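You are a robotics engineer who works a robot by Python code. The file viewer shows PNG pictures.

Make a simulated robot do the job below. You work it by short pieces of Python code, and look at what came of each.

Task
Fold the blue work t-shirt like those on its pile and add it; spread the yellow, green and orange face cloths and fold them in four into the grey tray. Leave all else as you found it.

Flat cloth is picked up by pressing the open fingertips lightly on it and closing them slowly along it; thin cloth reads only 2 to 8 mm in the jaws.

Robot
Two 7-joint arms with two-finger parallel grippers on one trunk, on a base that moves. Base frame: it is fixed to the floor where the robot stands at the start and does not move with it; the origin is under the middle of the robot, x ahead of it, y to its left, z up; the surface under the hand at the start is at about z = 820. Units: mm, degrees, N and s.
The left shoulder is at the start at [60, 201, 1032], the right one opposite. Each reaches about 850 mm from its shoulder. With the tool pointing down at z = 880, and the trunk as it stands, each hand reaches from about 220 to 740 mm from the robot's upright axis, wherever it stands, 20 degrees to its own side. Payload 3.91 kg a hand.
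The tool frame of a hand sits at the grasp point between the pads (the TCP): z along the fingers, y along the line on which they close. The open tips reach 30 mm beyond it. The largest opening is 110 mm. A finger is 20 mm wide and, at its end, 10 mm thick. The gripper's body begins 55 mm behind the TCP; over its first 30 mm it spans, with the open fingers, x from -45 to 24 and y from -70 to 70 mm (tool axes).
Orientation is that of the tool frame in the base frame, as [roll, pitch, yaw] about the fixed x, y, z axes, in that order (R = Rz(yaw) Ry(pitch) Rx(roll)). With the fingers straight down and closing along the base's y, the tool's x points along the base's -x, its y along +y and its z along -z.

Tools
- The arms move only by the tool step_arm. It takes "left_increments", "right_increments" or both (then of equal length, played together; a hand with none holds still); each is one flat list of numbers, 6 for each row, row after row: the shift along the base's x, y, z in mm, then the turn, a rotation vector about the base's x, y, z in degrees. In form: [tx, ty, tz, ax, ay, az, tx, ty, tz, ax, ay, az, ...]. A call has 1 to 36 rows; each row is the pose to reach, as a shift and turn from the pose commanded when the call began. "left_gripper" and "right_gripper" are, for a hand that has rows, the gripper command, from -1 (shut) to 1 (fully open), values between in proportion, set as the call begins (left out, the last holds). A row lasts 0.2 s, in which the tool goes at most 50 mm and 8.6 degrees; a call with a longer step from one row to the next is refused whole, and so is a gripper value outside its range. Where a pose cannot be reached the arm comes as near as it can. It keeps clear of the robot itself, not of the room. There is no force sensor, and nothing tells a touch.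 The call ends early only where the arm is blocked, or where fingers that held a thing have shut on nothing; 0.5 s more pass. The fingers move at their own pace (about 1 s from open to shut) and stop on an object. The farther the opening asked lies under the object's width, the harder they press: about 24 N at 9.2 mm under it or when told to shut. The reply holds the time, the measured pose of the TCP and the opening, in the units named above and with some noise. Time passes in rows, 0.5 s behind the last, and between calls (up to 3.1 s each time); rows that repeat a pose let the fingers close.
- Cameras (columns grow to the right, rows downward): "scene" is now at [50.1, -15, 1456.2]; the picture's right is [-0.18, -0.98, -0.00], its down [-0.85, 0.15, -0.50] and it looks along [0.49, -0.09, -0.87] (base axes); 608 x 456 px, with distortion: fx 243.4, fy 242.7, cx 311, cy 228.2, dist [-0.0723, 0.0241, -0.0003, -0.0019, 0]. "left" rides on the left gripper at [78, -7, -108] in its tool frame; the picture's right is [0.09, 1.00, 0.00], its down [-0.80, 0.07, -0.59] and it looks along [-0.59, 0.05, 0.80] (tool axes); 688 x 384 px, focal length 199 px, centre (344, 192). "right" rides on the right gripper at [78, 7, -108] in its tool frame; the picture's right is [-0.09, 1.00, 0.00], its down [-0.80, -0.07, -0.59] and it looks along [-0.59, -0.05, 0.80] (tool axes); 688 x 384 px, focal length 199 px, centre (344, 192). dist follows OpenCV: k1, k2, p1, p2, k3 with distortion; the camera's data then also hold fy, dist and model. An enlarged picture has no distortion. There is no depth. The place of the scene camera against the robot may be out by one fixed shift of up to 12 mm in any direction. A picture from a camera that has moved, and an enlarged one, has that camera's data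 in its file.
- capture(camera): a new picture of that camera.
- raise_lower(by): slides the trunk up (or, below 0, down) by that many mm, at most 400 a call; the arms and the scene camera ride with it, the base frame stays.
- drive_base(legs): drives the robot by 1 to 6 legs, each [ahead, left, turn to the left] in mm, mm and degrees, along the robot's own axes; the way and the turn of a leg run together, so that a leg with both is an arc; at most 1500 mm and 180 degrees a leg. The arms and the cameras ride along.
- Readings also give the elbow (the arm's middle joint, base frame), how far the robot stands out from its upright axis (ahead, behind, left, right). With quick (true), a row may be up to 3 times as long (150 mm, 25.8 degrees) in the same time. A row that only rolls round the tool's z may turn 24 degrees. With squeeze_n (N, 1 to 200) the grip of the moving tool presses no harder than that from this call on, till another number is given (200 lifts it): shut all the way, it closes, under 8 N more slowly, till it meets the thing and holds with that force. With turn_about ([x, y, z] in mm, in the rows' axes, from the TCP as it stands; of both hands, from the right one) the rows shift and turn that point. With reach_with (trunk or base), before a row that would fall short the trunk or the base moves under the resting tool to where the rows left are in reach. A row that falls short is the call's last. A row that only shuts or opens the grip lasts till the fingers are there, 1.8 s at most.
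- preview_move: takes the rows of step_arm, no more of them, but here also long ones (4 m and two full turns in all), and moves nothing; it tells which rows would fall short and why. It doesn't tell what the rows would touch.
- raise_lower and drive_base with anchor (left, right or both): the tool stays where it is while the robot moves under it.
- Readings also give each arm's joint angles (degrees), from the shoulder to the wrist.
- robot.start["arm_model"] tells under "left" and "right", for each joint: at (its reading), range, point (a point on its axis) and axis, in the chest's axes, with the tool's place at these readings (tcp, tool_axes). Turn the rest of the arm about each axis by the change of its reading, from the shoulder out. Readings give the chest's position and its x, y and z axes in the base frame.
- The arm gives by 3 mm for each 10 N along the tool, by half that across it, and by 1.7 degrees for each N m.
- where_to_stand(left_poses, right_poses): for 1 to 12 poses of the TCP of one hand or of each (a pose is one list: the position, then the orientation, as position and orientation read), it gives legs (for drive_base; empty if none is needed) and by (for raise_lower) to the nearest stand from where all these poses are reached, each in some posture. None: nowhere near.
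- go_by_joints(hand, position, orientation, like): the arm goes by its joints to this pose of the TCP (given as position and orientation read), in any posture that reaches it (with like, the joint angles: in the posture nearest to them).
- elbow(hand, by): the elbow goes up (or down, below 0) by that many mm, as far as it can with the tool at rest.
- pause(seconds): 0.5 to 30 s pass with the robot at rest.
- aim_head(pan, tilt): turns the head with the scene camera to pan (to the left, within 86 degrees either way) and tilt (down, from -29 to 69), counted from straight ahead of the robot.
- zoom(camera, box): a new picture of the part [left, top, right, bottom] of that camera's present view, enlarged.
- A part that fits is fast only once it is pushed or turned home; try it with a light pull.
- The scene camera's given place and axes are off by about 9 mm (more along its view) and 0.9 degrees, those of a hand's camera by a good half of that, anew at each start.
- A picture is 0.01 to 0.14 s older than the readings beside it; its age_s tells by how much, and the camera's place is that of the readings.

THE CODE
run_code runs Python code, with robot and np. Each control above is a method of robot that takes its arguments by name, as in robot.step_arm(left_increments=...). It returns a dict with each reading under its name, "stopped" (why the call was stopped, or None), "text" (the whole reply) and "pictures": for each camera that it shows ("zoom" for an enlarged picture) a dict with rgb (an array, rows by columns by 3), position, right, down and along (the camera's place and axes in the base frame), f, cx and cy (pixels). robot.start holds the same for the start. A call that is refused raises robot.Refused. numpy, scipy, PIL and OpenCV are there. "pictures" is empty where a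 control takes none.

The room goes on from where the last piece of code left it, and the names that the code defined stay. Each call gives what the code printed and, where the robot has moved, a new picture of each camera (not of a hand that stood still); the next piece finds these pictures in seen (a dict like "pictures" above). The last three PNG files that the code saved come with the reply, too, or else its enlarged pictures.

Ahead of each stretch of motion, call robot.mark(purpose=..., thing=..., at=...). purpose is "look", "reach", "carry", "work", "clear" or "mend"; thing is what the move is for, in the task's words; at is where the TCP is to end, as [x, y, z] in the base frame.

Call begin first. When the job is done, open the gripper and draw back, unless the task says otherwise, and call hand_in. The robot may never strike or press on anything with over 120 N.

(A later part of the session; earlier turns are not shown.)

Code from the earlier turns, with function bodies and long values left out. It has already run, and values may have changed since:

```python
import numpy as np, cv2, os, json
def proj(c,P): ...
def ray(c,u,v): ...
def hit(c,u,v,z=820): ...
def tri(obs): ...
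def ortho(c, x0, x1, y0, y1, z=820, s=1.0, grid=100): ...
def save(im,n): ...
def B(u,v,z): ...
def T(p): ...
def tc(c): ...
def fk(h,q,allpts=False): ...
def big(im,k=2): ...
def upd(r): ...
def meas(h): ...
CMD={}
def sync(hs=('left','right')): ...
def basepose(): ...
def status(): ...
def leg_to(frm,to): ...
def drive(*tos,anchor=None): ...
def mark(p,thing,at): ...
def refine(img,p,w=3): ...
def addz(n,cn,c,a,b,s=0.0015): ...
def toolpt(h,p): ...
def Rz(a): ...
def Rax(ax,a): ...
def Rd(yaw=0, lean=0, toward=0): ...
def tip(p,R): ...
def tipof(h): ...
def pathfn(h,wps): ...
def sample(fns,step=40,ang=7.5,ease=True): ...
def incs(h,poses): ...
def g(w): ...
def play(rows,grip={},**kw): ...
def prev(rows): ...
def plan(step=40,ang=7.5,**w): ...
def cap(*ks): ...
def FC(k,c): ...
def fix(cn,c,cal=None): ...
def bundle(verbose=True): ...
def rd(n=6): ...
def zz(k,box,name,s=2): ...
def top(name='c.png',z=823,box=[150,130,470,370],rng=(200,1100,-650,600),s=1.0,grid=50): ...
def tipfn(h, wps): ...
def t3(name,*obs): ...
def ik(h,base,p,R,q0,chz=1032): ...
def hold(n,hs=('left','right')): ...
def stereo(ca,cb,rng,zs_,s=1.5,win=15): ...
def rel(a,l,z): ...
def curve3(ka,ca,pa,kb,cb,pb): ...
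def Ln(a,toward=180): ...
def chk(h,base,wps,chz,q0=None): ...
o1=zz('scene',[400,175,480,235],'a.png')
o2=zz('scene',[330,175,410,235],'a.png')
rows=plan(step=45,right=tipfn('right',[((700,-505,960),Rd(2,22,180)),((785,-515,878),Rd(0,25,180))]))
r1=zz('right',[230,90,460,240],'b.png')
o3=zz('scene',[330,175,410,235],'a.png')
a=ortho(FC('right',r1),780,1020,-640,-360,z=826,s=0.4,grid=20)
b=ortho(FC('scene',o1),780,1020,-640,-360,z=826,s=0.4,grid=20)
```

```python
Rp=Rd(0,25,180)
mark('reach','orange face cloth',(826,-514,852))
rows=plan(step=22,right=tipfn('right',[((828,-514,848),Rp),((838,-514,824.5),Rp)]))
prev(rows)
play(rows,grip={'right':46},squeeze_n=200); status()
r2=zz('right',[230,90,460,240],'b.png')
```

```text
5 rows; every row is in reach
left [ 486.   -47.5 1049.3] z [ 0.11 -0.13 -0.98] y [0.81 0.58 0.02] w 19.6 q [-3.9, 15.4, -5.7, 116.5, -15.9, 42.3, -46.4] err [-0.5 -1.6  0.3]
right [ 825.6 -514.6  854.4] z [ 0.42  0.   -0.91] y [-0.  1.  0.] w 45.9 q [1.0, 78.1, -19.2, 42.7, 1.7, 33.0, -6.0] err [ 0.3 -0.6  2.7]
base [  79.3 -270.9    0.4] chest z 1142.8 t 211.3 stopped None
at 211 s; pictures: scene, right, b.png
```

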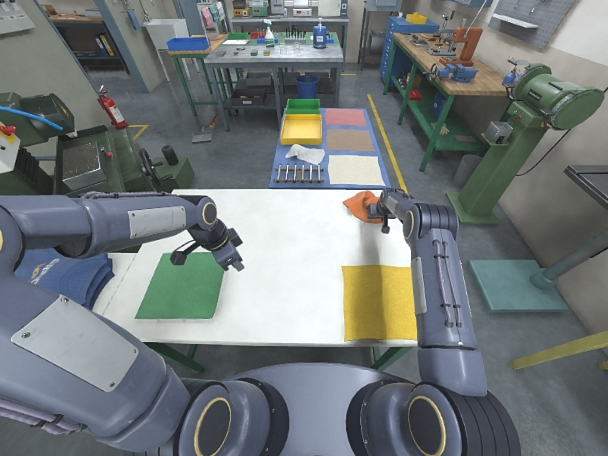

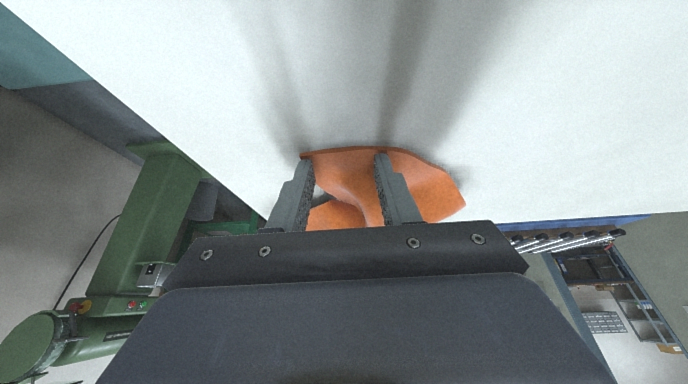

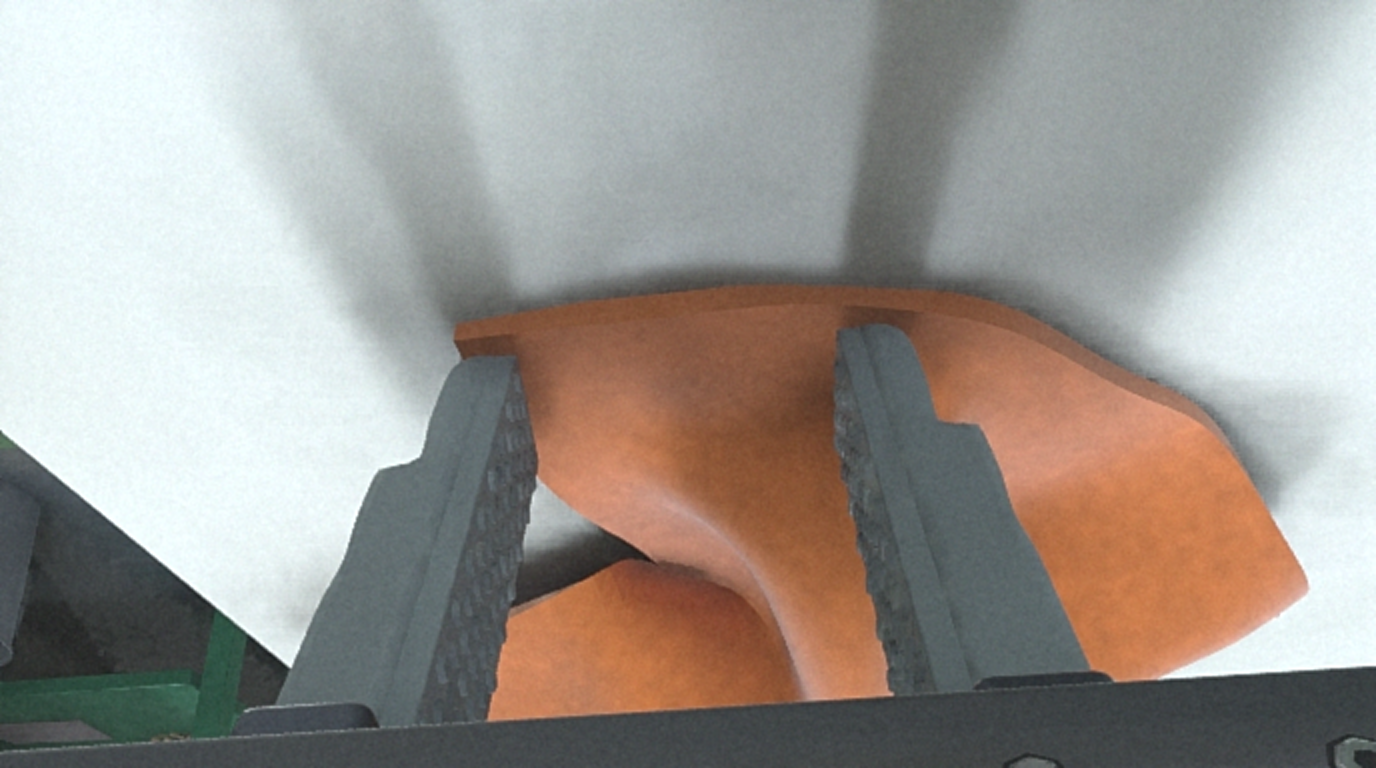

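```python
mark('work','orange face cloth',(826,-514,852))
play(hold(1,('right',)),grip={'right':0},squeeze_n=7); status()
r2=zz('right',[230,90,460,240],'b.png')
```

```text
left [ 486.3  -47.5 1049.2] z [ 0.11 -0.13 -0.98] y [0.81 0.58 0.02] w 19.6 q [-3.9, 15.4, -5.6, 116.4, -15.9, 42.4, -46.4] err [-0.2 -1.6  0.2]
right [ 826.5 -514.4  854.4] z [ 0.43  0.   -0.9 ] y [-0.  1.  0.] w 4.4 q [1.0, 78.1, -19.1, 42.8, 1.7, 32.7, -6.0] err [ 1.2 -0.4  2.7]
base [  79.3 -270.9    0.4] chest z 1142.7 t 214.5 stopped None
at 215 s; pictures: scene, right, b.png
```

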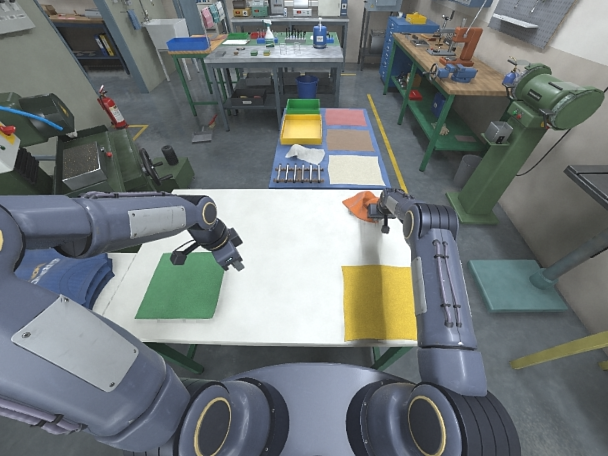

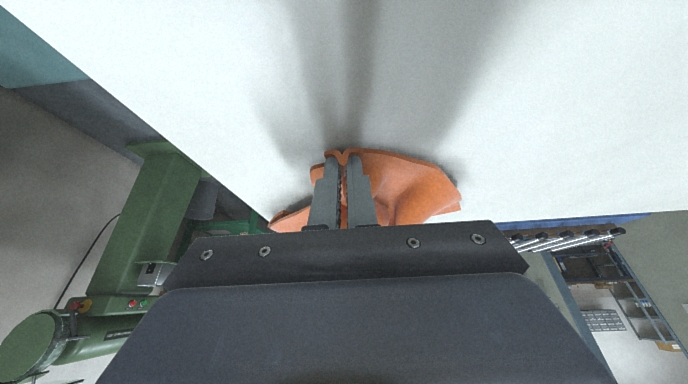

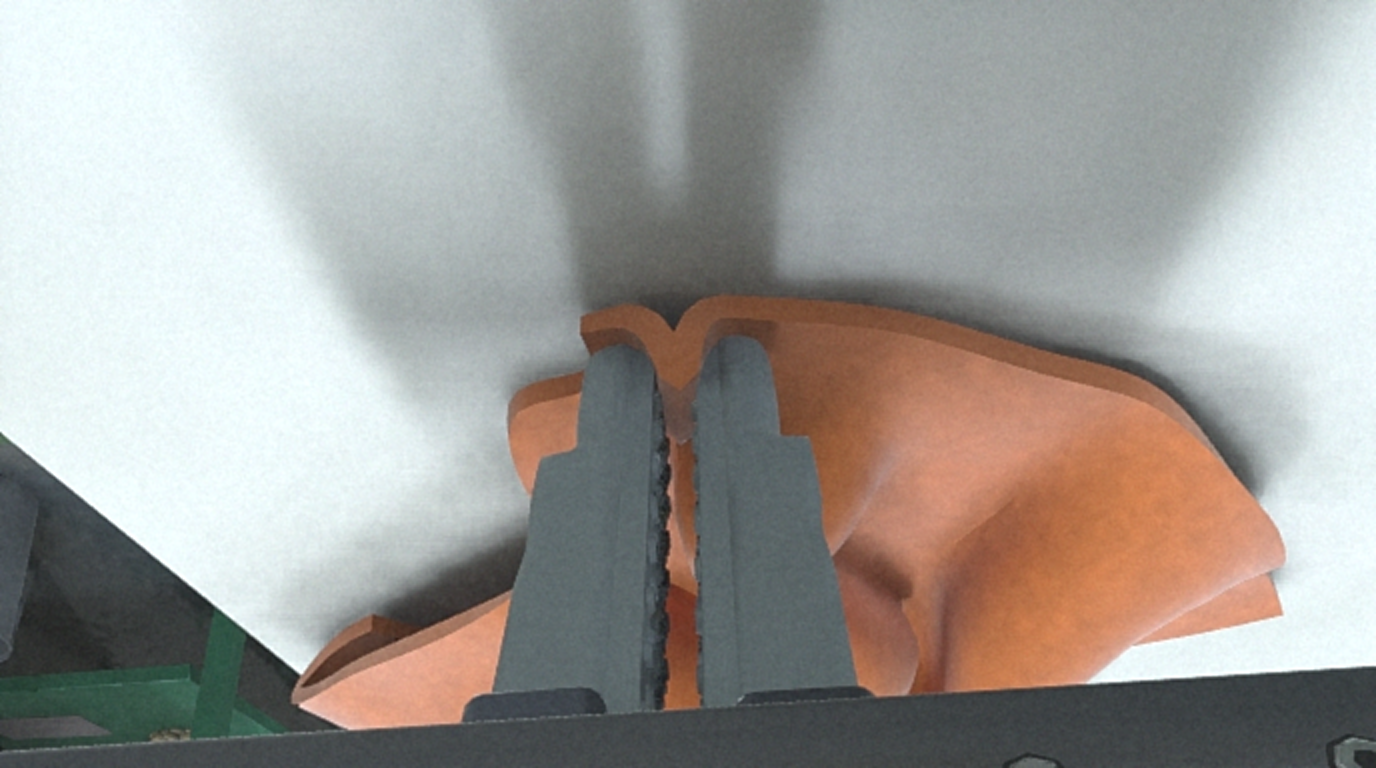

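```python
mark('carry','orange face cloth',(590,-295,862))
rows=plan(step=35,right=tipfn('right',[((820,-480,838),Rd(3,23,180)),((765,-380,838),Rd(12,17,180)),((690,-310,836),Rd(22,10,190)),((590,-295,833),Rd(30,5,200))]))
prev(rows)
play(rows,squeeze_n=20); status()
o4=zz('scene',[240,200,360,290],'a.png')
save(ortho(FC('scene',o4),540,860,-420,-20,z=826,s=0.4,grid=20),'c.png')
```

```text
12 rows; every row is in reach
left [ 486.4  -47.  1049.1] z [ 0.11 -0.13 -0.98] y [0.81 0.58 0.02] w 19.6 q [-3.9, 15.4, -5.6, 116.4, -15.9, 42.4, -46.4] err [-0.  -1.1  0.1]
right [ 587.7 -296.   863. ] z [ 0.08  0.03 -1.  ] y [-0.5   0.87 -0.02] w 4.0 q [-29.6, 65.6, -18.4, 88.6, -4.3, 29.3, -5.1] err [ 0.1 -0.1  0.1]
base [  79.3 -270.9    0.4] chest z 1142.3 t 217.9 stopped None
at 218 s; pictures: scene, right, a.png, c.png
```

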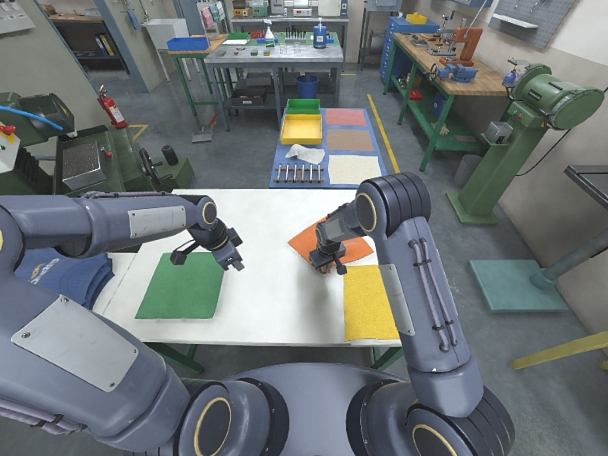

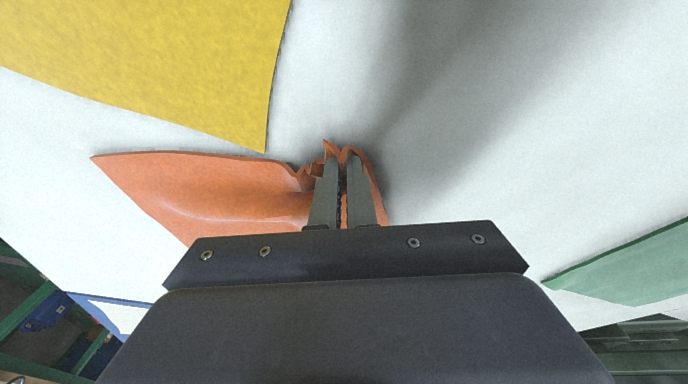

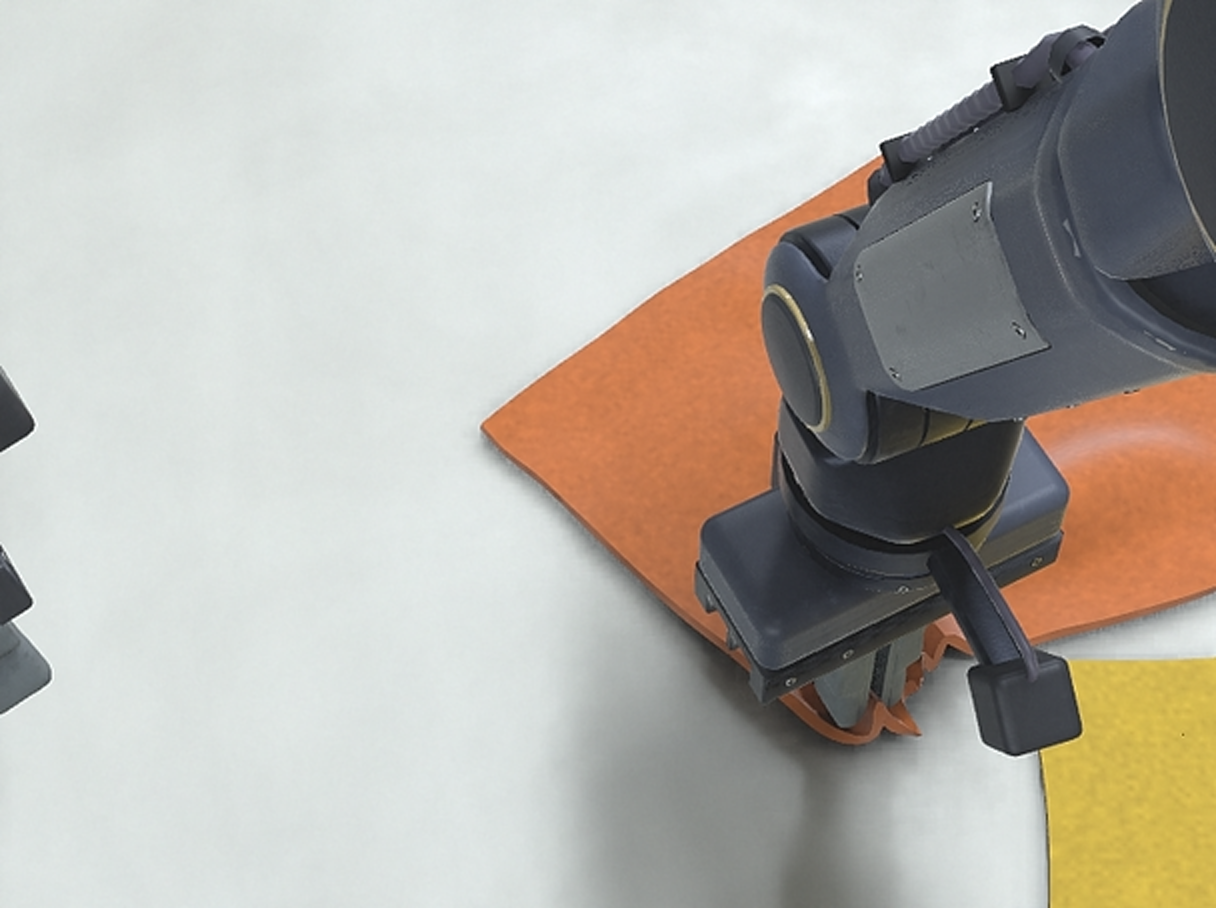

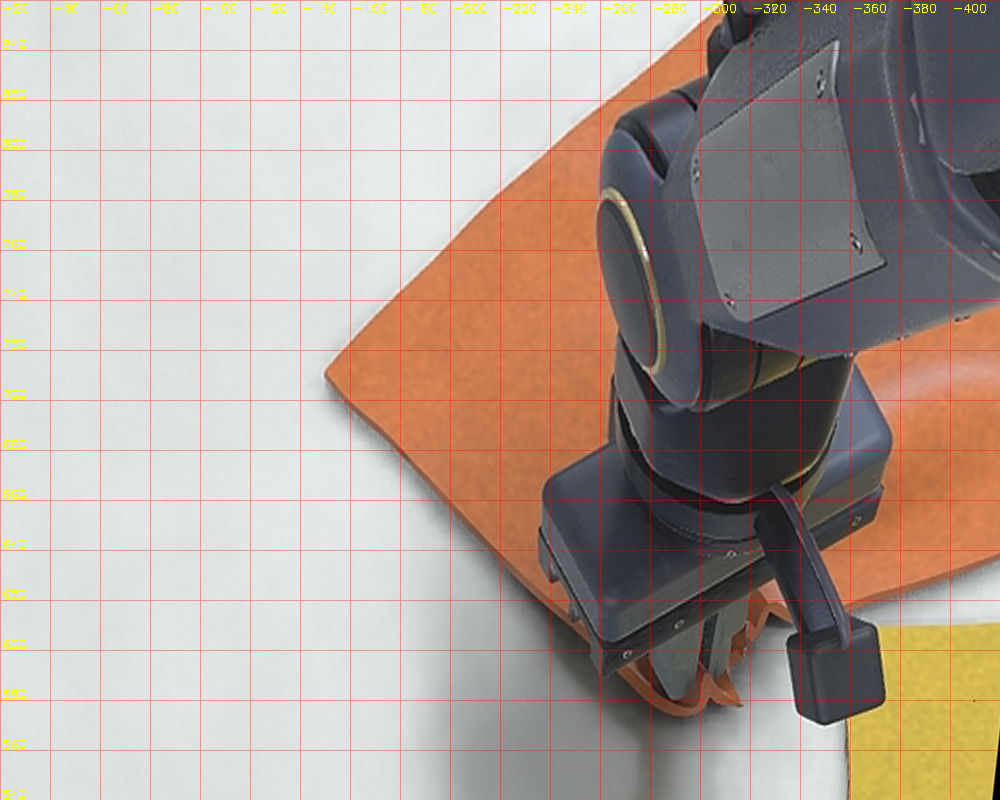

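```python
mark('reach','orange face cloth',(710,-173,852))
rows=plan(step=42,left=tipfn('left',[((620,-110,940),Rd(-50,8,110)),((700,-165,860),Rd(-45,3,60)),((710,-173,822),Rd(-44))]))
prev(rows)
play(rows,grip={'left':4},squeeze_n=200); status()
l1=zz('left',[230,70,460,220],'b.png')
```

```text
9 rows; every row is in reach
left [ 710.1 -175.1  854.3] z [-0.  0. -1.] y [0.7  0.72 0.  ] w 3.1 q [-11.4, 76.8, -8.8, 51.9, -13.9, 55.5, -27.1] err [ 0.1 -2.1  2.3]
right [ 587.3 -297.   862.5] z [ 0.08  0.03 -1.  ] y [-0.5   0.87 -0.02] w 4.0 q [-29.6, 65.5, -18.5, 88.9, -4.3, 29.1, -5.1] err [-0.3 -1.2 -0.4]
base [  79.3 -270.9    0.4] chest z 1142.4 t 220.2 stopped None
at 220 s; pictures: scene, left, b.png
```

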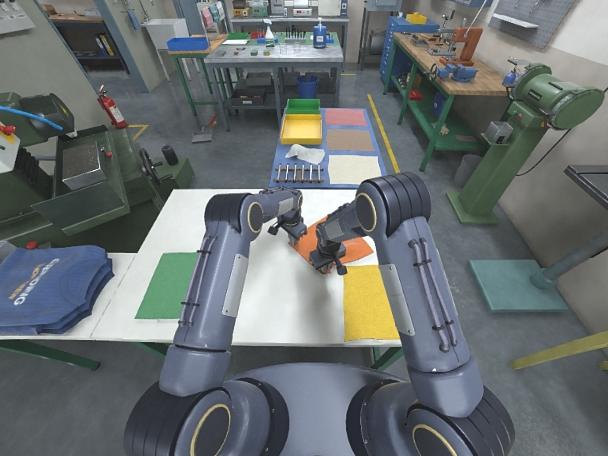

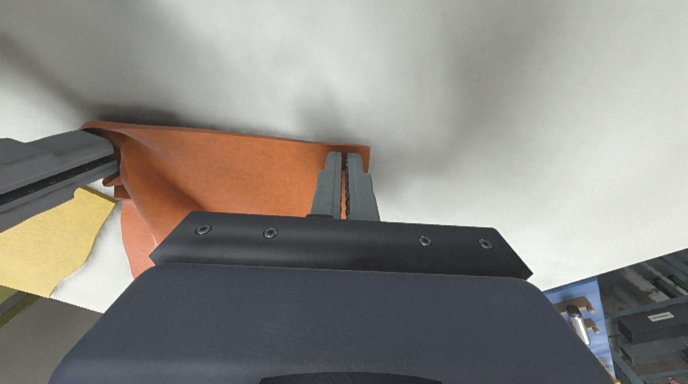

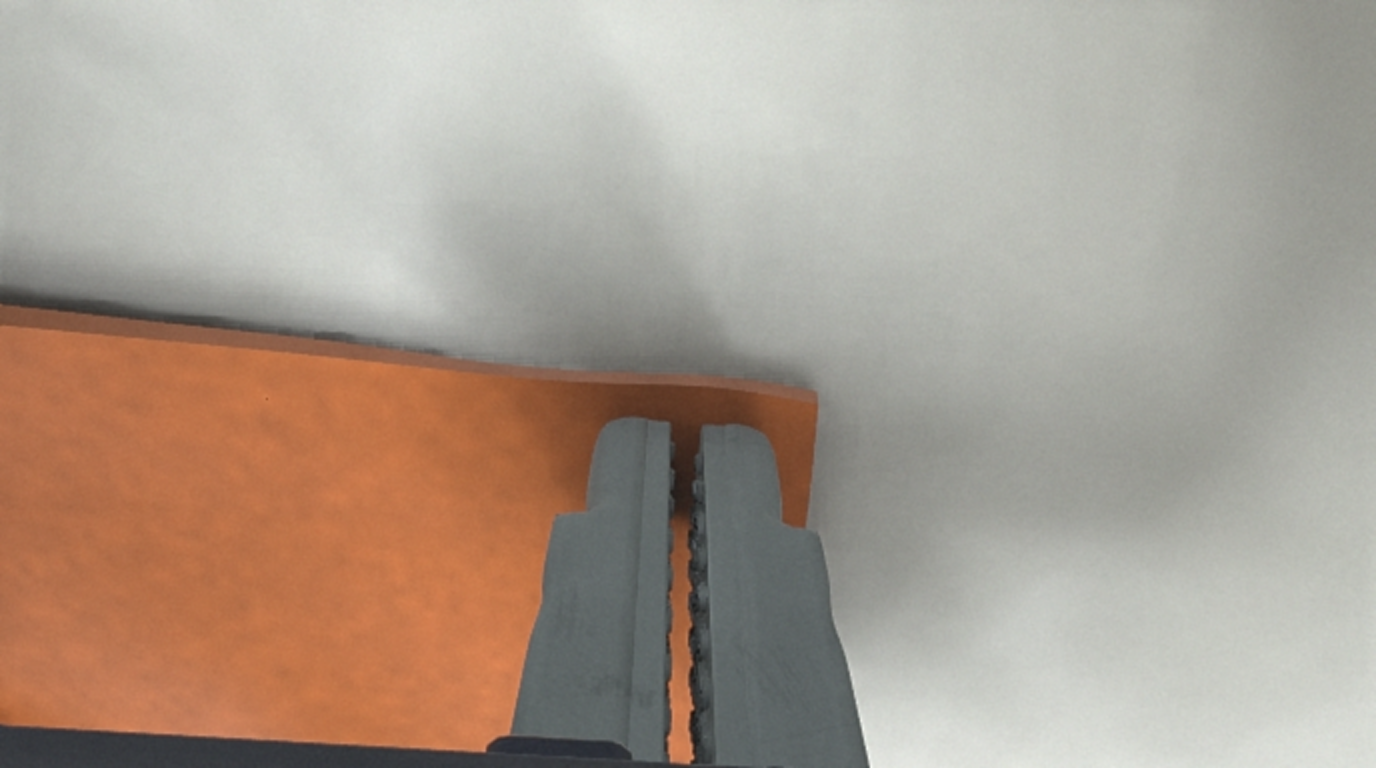

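```python
W=[((582,-240),38,176,15),((535,-215),19,184,5),((468,-220),5,188,0),((400,-225),0,190,0)]
wl=[];wr=[]
for (u,v),th,sep,yr in W:
    d=np.array([np.sin(np.radians(th)),np.cos(np.radians(th))])
    wr.append(((u,v,831),Rd(yr-th*0.3,4,200))); wl.append(((u+sep*d[0],v+sep*d[1],822),Rd(-th)))
rows=plan(step=28,left=tipfn('left',wl),right=tipfn('right',wr))
for a,b in zip(rows['left'],rows['right']):
    pa=a[0]+30*a[1][:,2];pb=b[0]+30*b[1][:,2];print(pa.round(0),pb.round(0),np.linalg.norm((pa-pb)[:2]).round(1))
prev(rows)
```

```text
[ 710. -162.  822.] [ 590. -286.  833.] 171.7
[ 706. -142.  822.] [ 588. -268.  832.] 172.4
[ 700. -122.  822.] [ 586. -253.  831.] 173.4
[ 691. -103.  822.] [ 582. -241.  831.] 175.6
[675. -83. 822.] [ 575. -231.  831.] 178.8
[653. -66. 822.] [ 565. -224.  831.] 180.9
[630. -53. 822.] [ 553. -218.  831.] 182.7
[604. -43. 822.] [ 540. -215.  831.] 184.0
[577. -39. 822.] [ 525. -215.  831.] 184.0
[550. -36. 822.] [ 510. -216.  831.] 184.8
[523. -34. 822.] [ 493. -218.  831.] 186.2
[496. -33. 822.] [ 476. -219.  831.] 187.6
[468. -33. 822.] [ 456. -221.  831.] 188.5
[441. -33. 822.] [ 436. -222.  831.] 189.5
[414. -34. 822.] [ 413. -224.  831.] 190.1
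[400. -35. 822.] [ 400. -225.  831.] 190.0
16 rows; every row is in reach
at 220 s; pictures: scene
```

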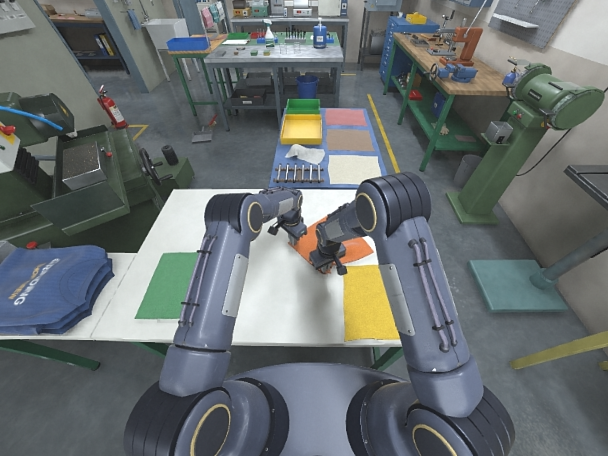

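```python
mark('work','orange face cloth',(400,-225,861))
play(rows,squeeze_n=20); status()
top('c.png',box=[200,190,460,385],rng=(300,800,-680,150),s=0.7)
```

```text
left [401.7 -35.8 853.7] z [ 0. -0. -1.] y [ 0.01  1.   -0.  ] w 3.1 q [-11.4, 48.2, -26.8, 130.1, -6.8, 2.2, -0.8] err [ 1.7 -0.8  1.7]
right [ 397.7 -226.5  860.6] z [ 0.07  0.03 -1.  ] y [0.   1.   0.03] w 3.9 q [-57.4, 65.1, -20.4, 115.5, 13.6, 12.1, 33.1] err [-0.3 -0.8 -0.3]
base [  79.3 -270.9    0.4] chest z 1142.3 t 223.8 stopped None
at 224 s; pictures: scene, right, left, c.png
```

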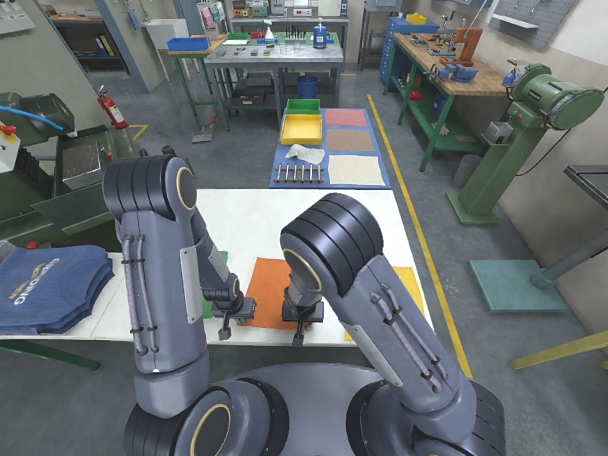

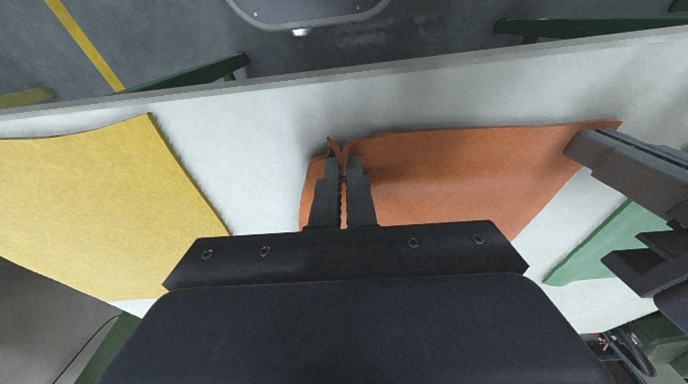

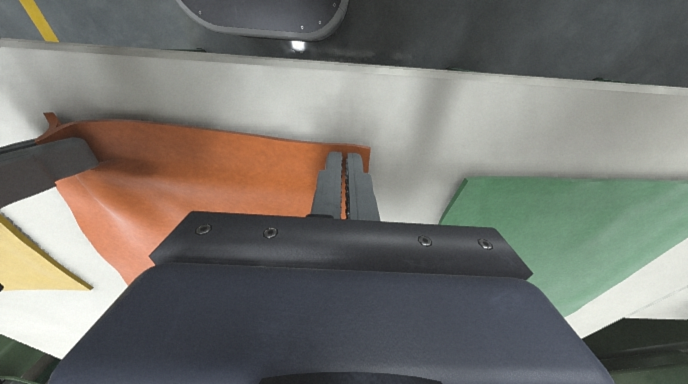

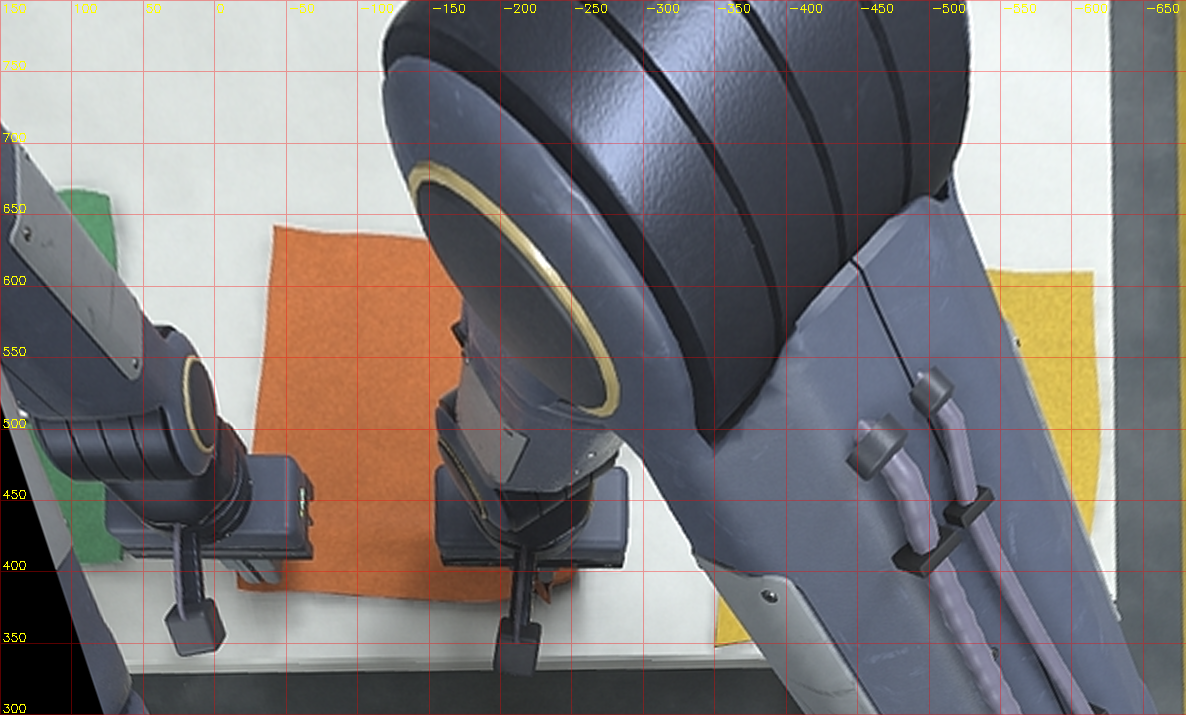

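```python
mark('clear','orange face cloth',(400,-248,860))
rows=plan(step=7,right=tipfn('right',[((400,-248,829),Rd(0,4,200))]))
rows['right']+= [rows['right'][-1]]
play(rows,grip={'right':52},squeeze_n=200)
r2=zz('right',[230,90,460,240],'b.png'); status()
```

```text
left [401.7 -35.8 853.7] z [ 0. -0. -1.] y [ 0.01  1.   -0.  ] w 3.0 q [-11.5, 48.2, -26.8, 130.0, -6.8, 2.3, -0.7] err [ 1.7 -0.8  1.7]
right [ 397.8 -249.6  858.6] z [ 0.07  0.03 -1.  ] y [0.   1.   0.03] w 51.9 q [-54.3, 63.8, -20.3, 118.5, 12.3, 9.6, 30.9] err [-0.3 -0.9 -0.3]
base [  79.3 -270.9    0.4] chest z 1142.3 t 225.1 stopped None
at 225 s; pictures: scene, right, b.png
```

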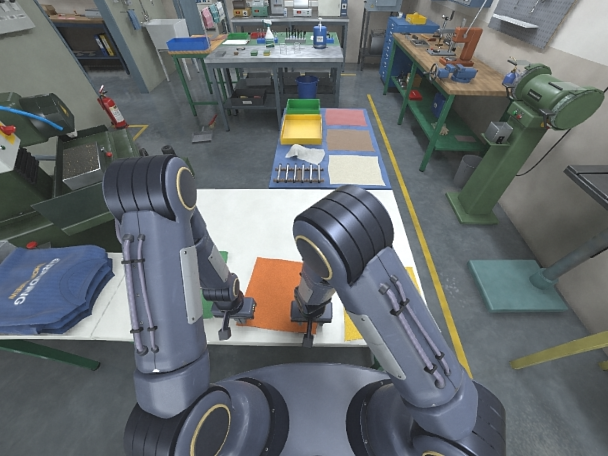

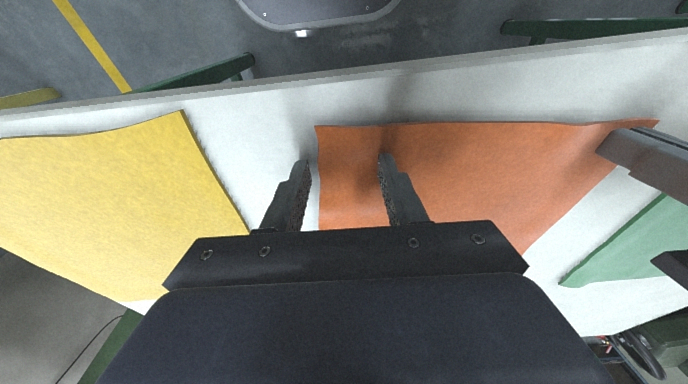

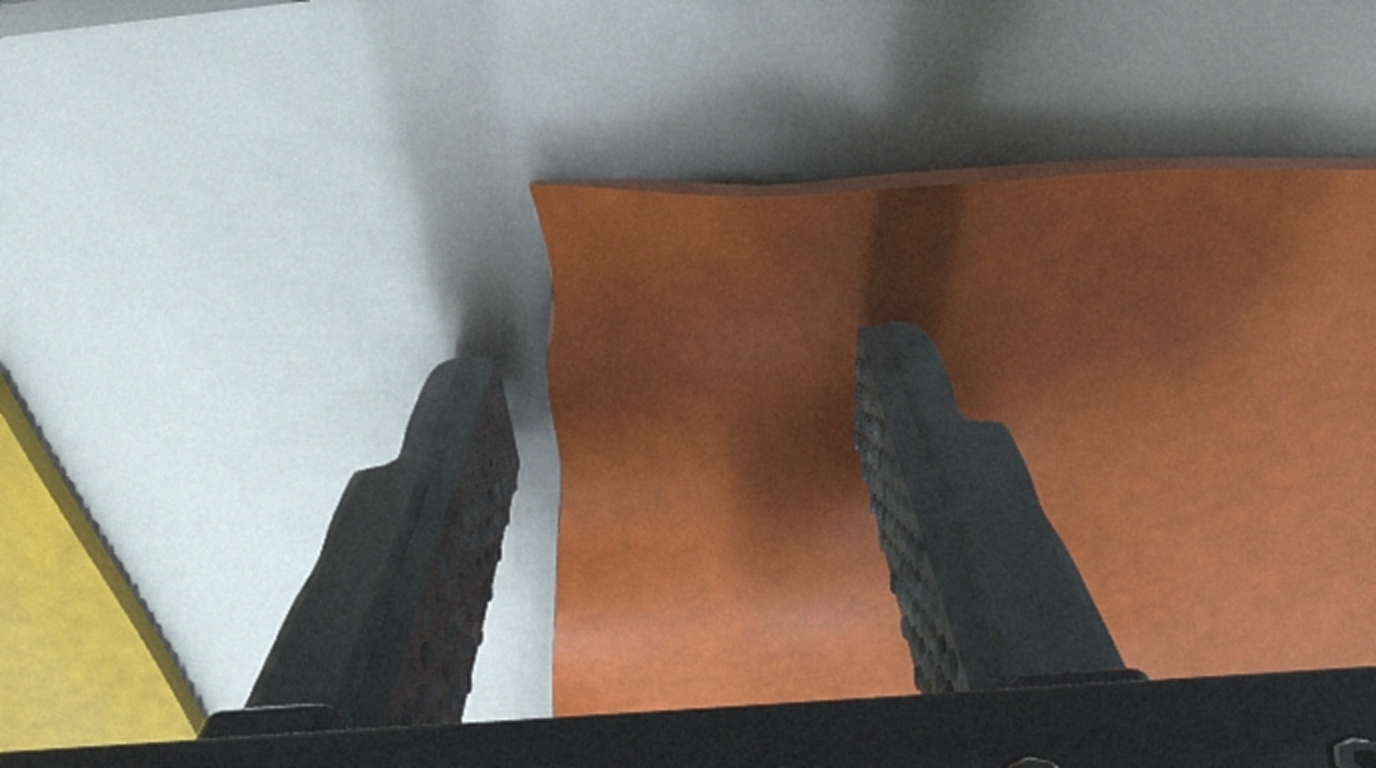

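```python
mark('reach','yellow face cloth',(481,-372,915))
rows=plan(step=45,ang=8,left=tipfn('left',[((404,-45,868),Rd(-5)),((445,-200,950),Rd(-45,4,90)),((481,-368,980),Rd(-90,4,90))]),
  right=tipfn('right',[((404,-262,875),Rd(5,3,200)),((445,-425,950),Rd(45)),((481,-597,980),Rd(90))]))
prev(rows)
play(rows,grip={'left':52},squeeze_n=200)
upd(robot.raise_lower(by=-95));sync(); status()
P=cap()
a=ortho(FC('left',P['left']),300,700,-660,100,z=824,s=0.7,grid=20);b=ortho(FC('right',P['right']),300,700,-660,100,z=824,s=0.7,grid=20)
save(np.vstack([a,b]),'b.png')
top('c.png',box=[200,190,480,400],rng=(300,800,-680,150),s=0.7)
```

```text
13 rows; every row is in reach
left [ 480.2 -365.9  915.8] z [-0.   -0.07 -1.  ] y [ 1. -0. -0.] w 51.6 q [-40.1, 49.5, 1.1, 93.1, -17.1, 49.3, -37.1] err [0. 0. 0.]
right [ 480.6 -597.6  915.2] z [-0.    0.01 -1.  ] y [-1.  0.  0.] w 51.9 q [3.3, 20.4, -15.2, 111.1, -19.5, 44.9, -93.3] err [0. 0. 0.]
base [  79.3 -270.9    0.4] chest z 1047.6 t 230.8 stopped None
at 231 s; pictures: scene, right, left, b.png, c.png
```

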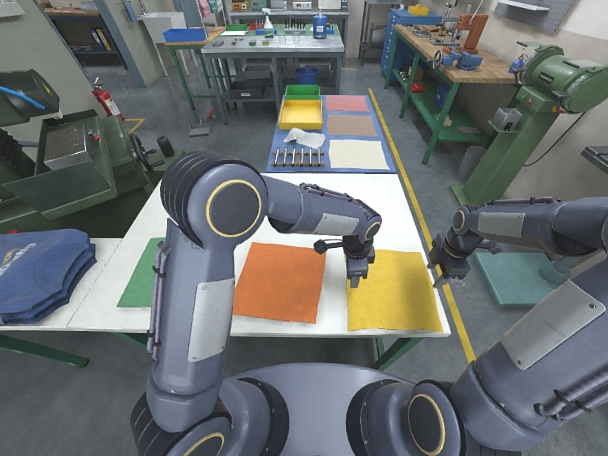

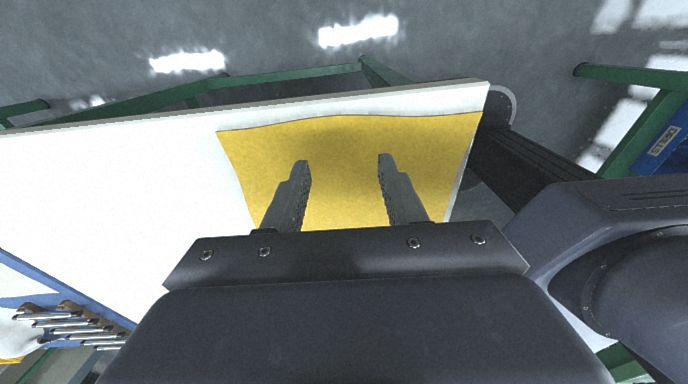

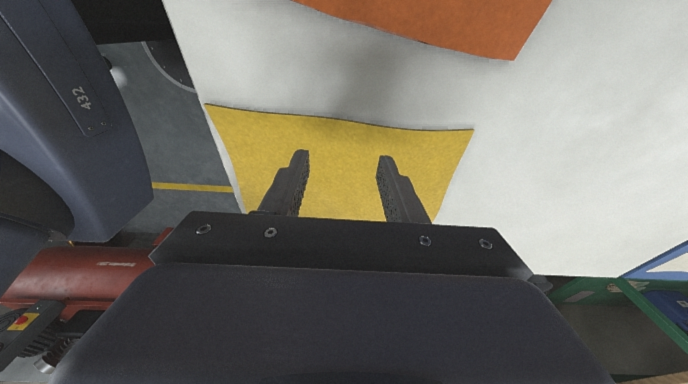

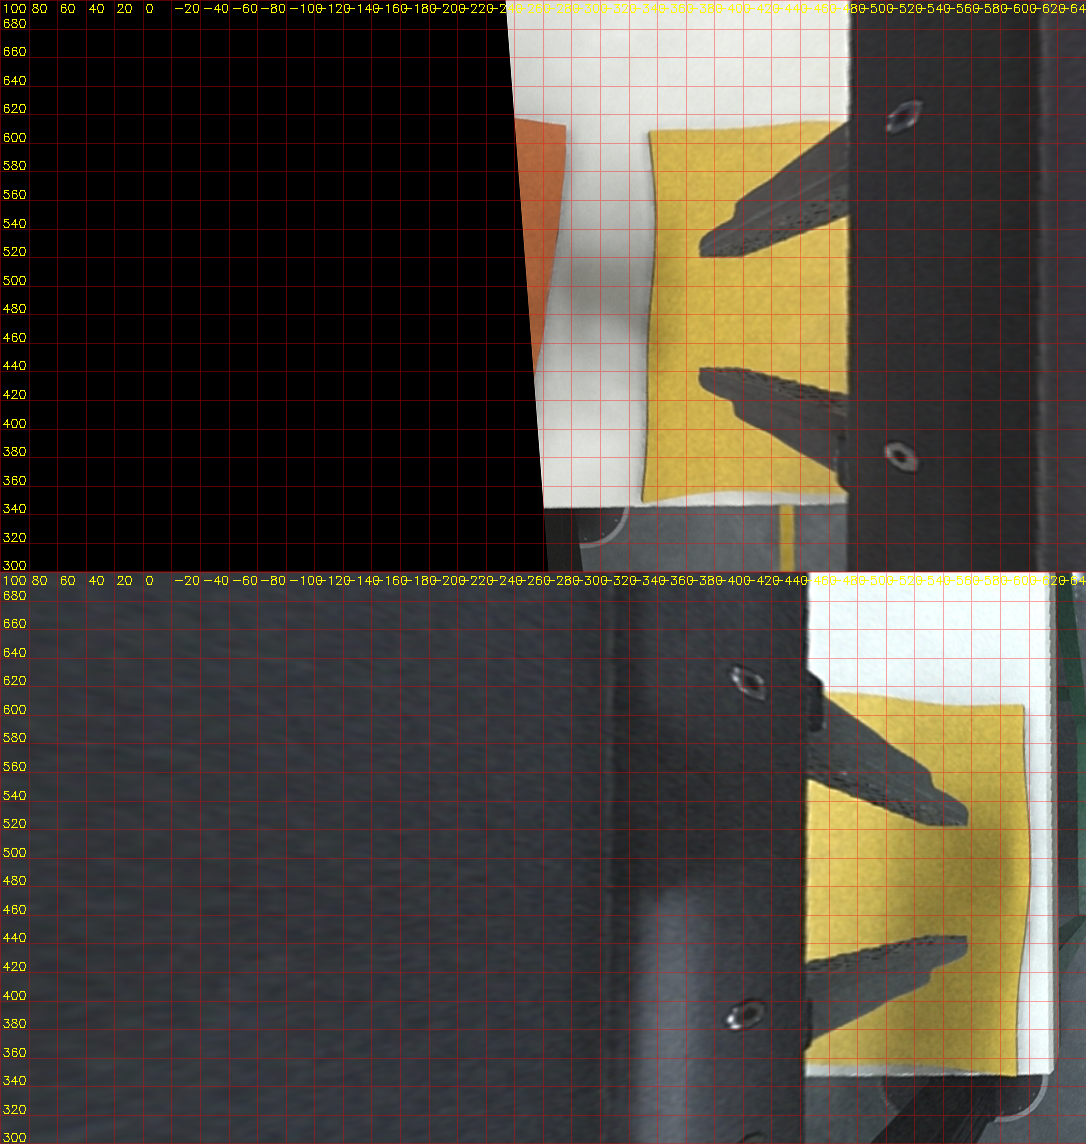

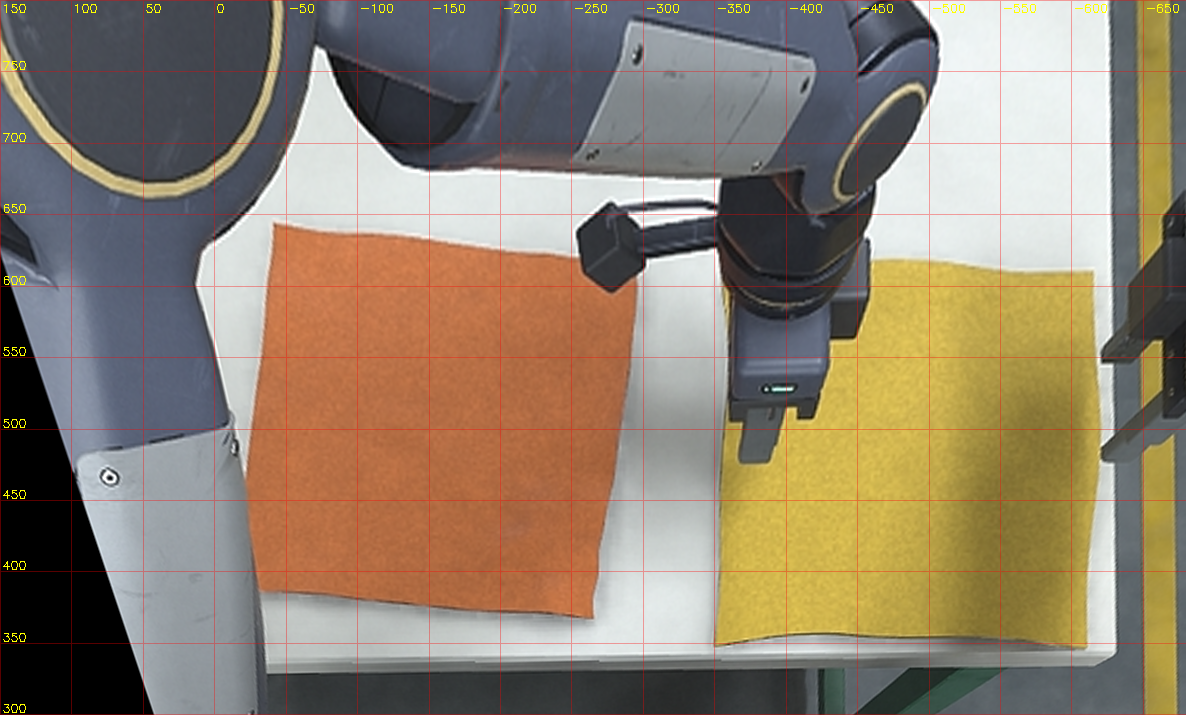

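```python
def pinch2(pl,pr,thing,yl=-90,yr=90,z=822):
    mark('reach',thing,(pl[0],pl[1],z+30))
    rows=plan(step=25,left=tipfn('left',[((*pl,z+22),Rd(yl)),((*pl,z),Rd(yl))]),right=tipfn('right',[((*pr,z+22),Rd(yr)),((*pr,z),Rd(yr))]))
    ok=play(rows,squeeze_n=200)
    e=[(meas(h)[0]-CMD[h][0]).round(1) for h in('left','right')];print('give',e)
    return ok,e
ok,e=pinch2((479,-374),(477,-603),'yellow face cloth')
if ok and min(e[0][2],e[1][2])>1.2:
    mark('work','yellow face cloth',(479,-374,852))
    play(hold(1),grip={'left':0,'right':0},squeeze_n=7)
status()
l1=zz('left',[170,40,520,240],'a.png');r1=zz('right',[170,40,520,240],'b.png')
```

```text
give [array([0.5, 0.2, 1.8]), array([0.2, 0.3, 1.6])]
left [ 480.2 -374.4  854.1] z [ 0.   -0.01 -1.  ] y [1. 0. 0.] w 5.8 q [-41.8, 58.6, -1.4, 91.1, -19.6, 44.9, -33.6] err [ 1.2 -0.4  2.1]
right [ 477.3 -602.5  853.8] z [ 0.  0. -1.] y [-1. -0. -0.] w 5.7 q [7.2, 28.6, -15.7, 113.2, -20.8, 33.4, -93.5] err [0.3 0.5 1.8]
base [  79.3 -270.9    0.4] chest z 1047.7 t 236.2 stopped None
at 236 s; pictures: scene, right, left, a.png, b.png
```

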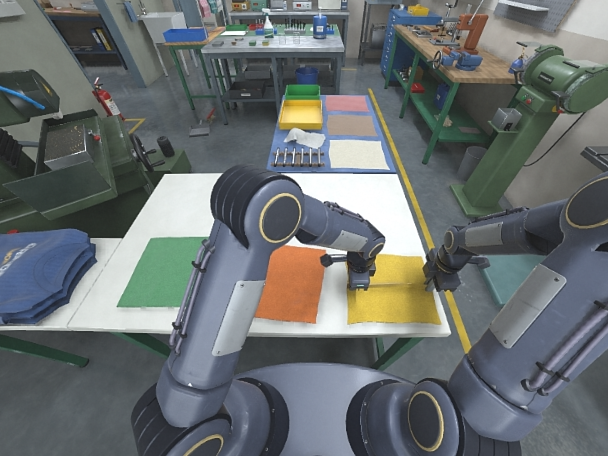

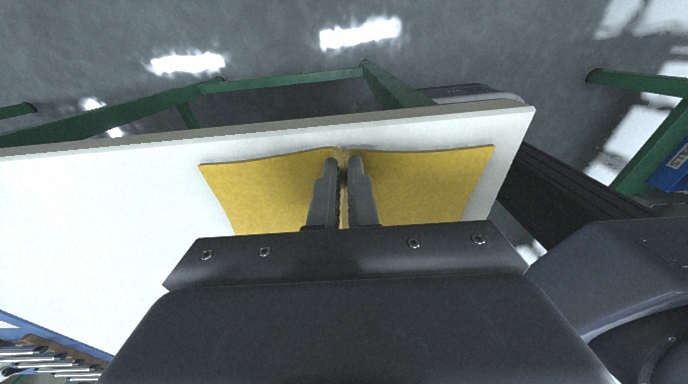

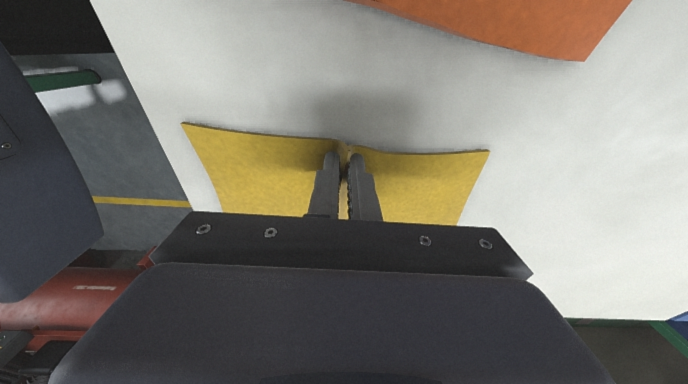

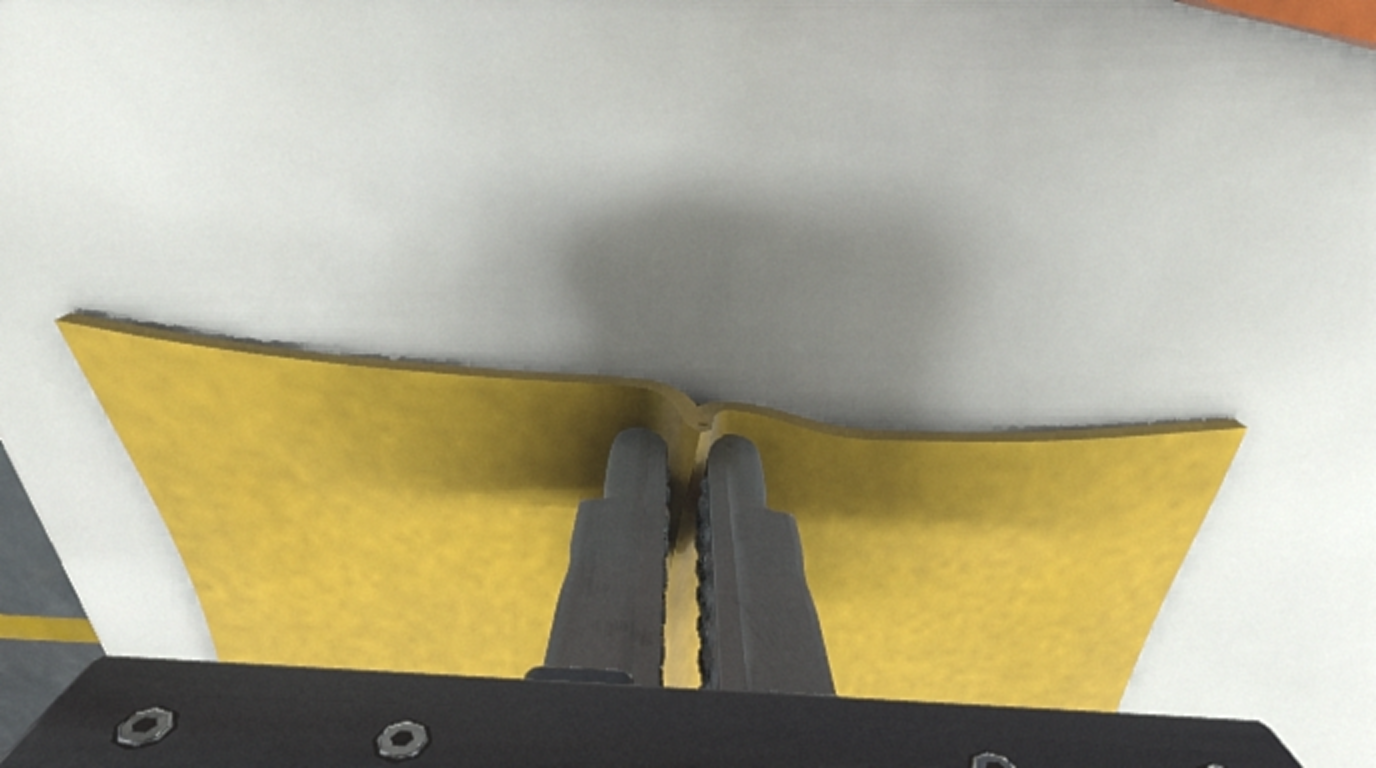

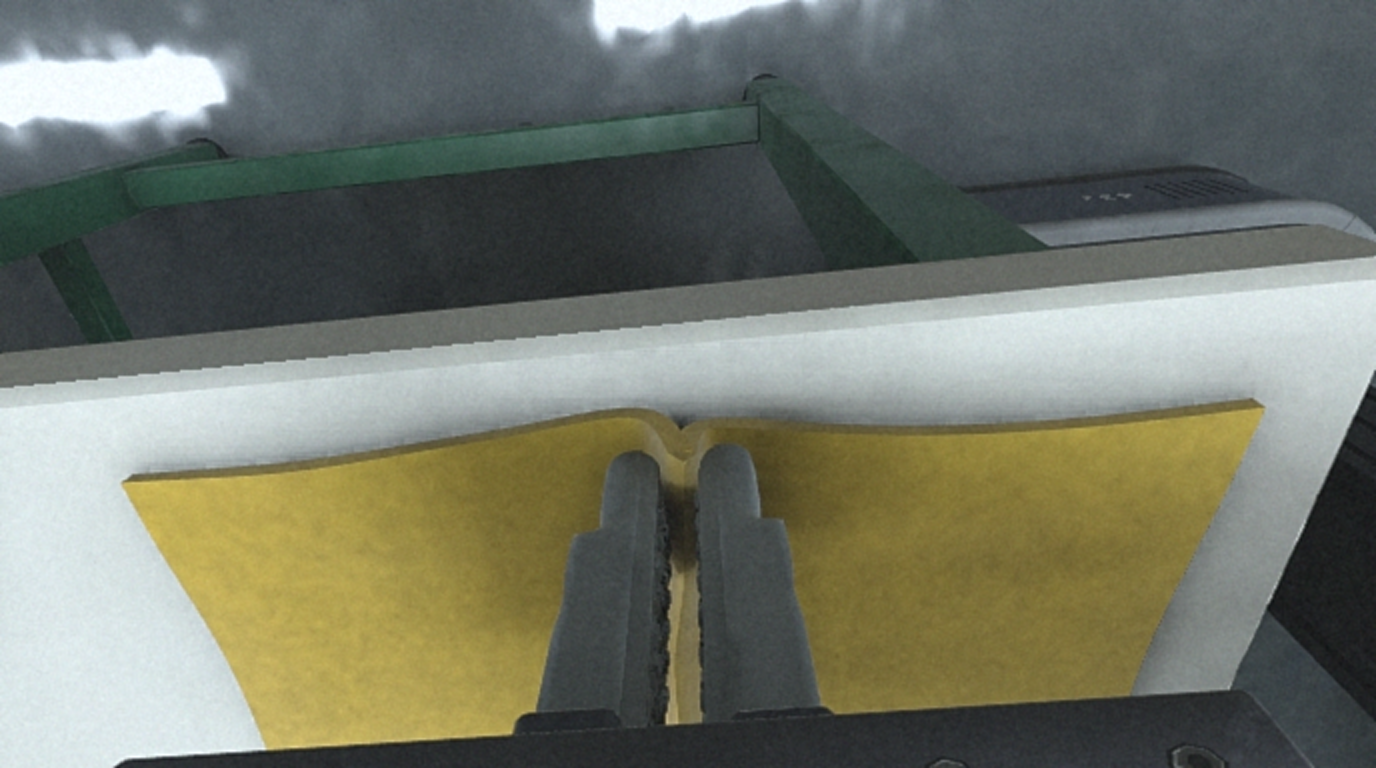

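```python
mark('work','yellow face cloth',(435,-362,982))
rows=plan(step=32,left=tipfn('left',[((476,-372,885),Rd(-90)),((432,-361,952),Ln(5,0)@Rd(-90))]),right=tipfn('right',[((475,-602,885),Rd(90)),((432,-592,952),Ln(5,0)@Rd(90))]))
play(rows,squeeze_n=15); status()
l1=zz('left',[170,20,520,220],'a.png');r1=zz('right',[170,20,520,220],'b.png');s1=zz('scene',[330,220,490,340],'c.png')
```

```text
left [ 434.7 -361.   981.6] z [-0.08 -0.   -1.  ] y [ 1.    0.   -0.08] w 5.1 q [-43.7, 42.1, 3.6, 93.0, -13.9, 63.5, -34.4] err [ 0.1 -0.  -0.3]
right [ 435.2 -590.9  981.6] z [-0.09 -0.   -1.  ] y [-1.   -0.01  0.09] w 5.0 q [-0.3, 8.6, -13.4, 113.0, -21.6, 60.7, -91.0] err [ 0.6  1.1 -0.3]
base [  79.3 -270.9    0.4] chest z 1047.6 t 237.9 stopped None
at 239 s; pictures: scene, right, left, a.png, b.png, c.png
```

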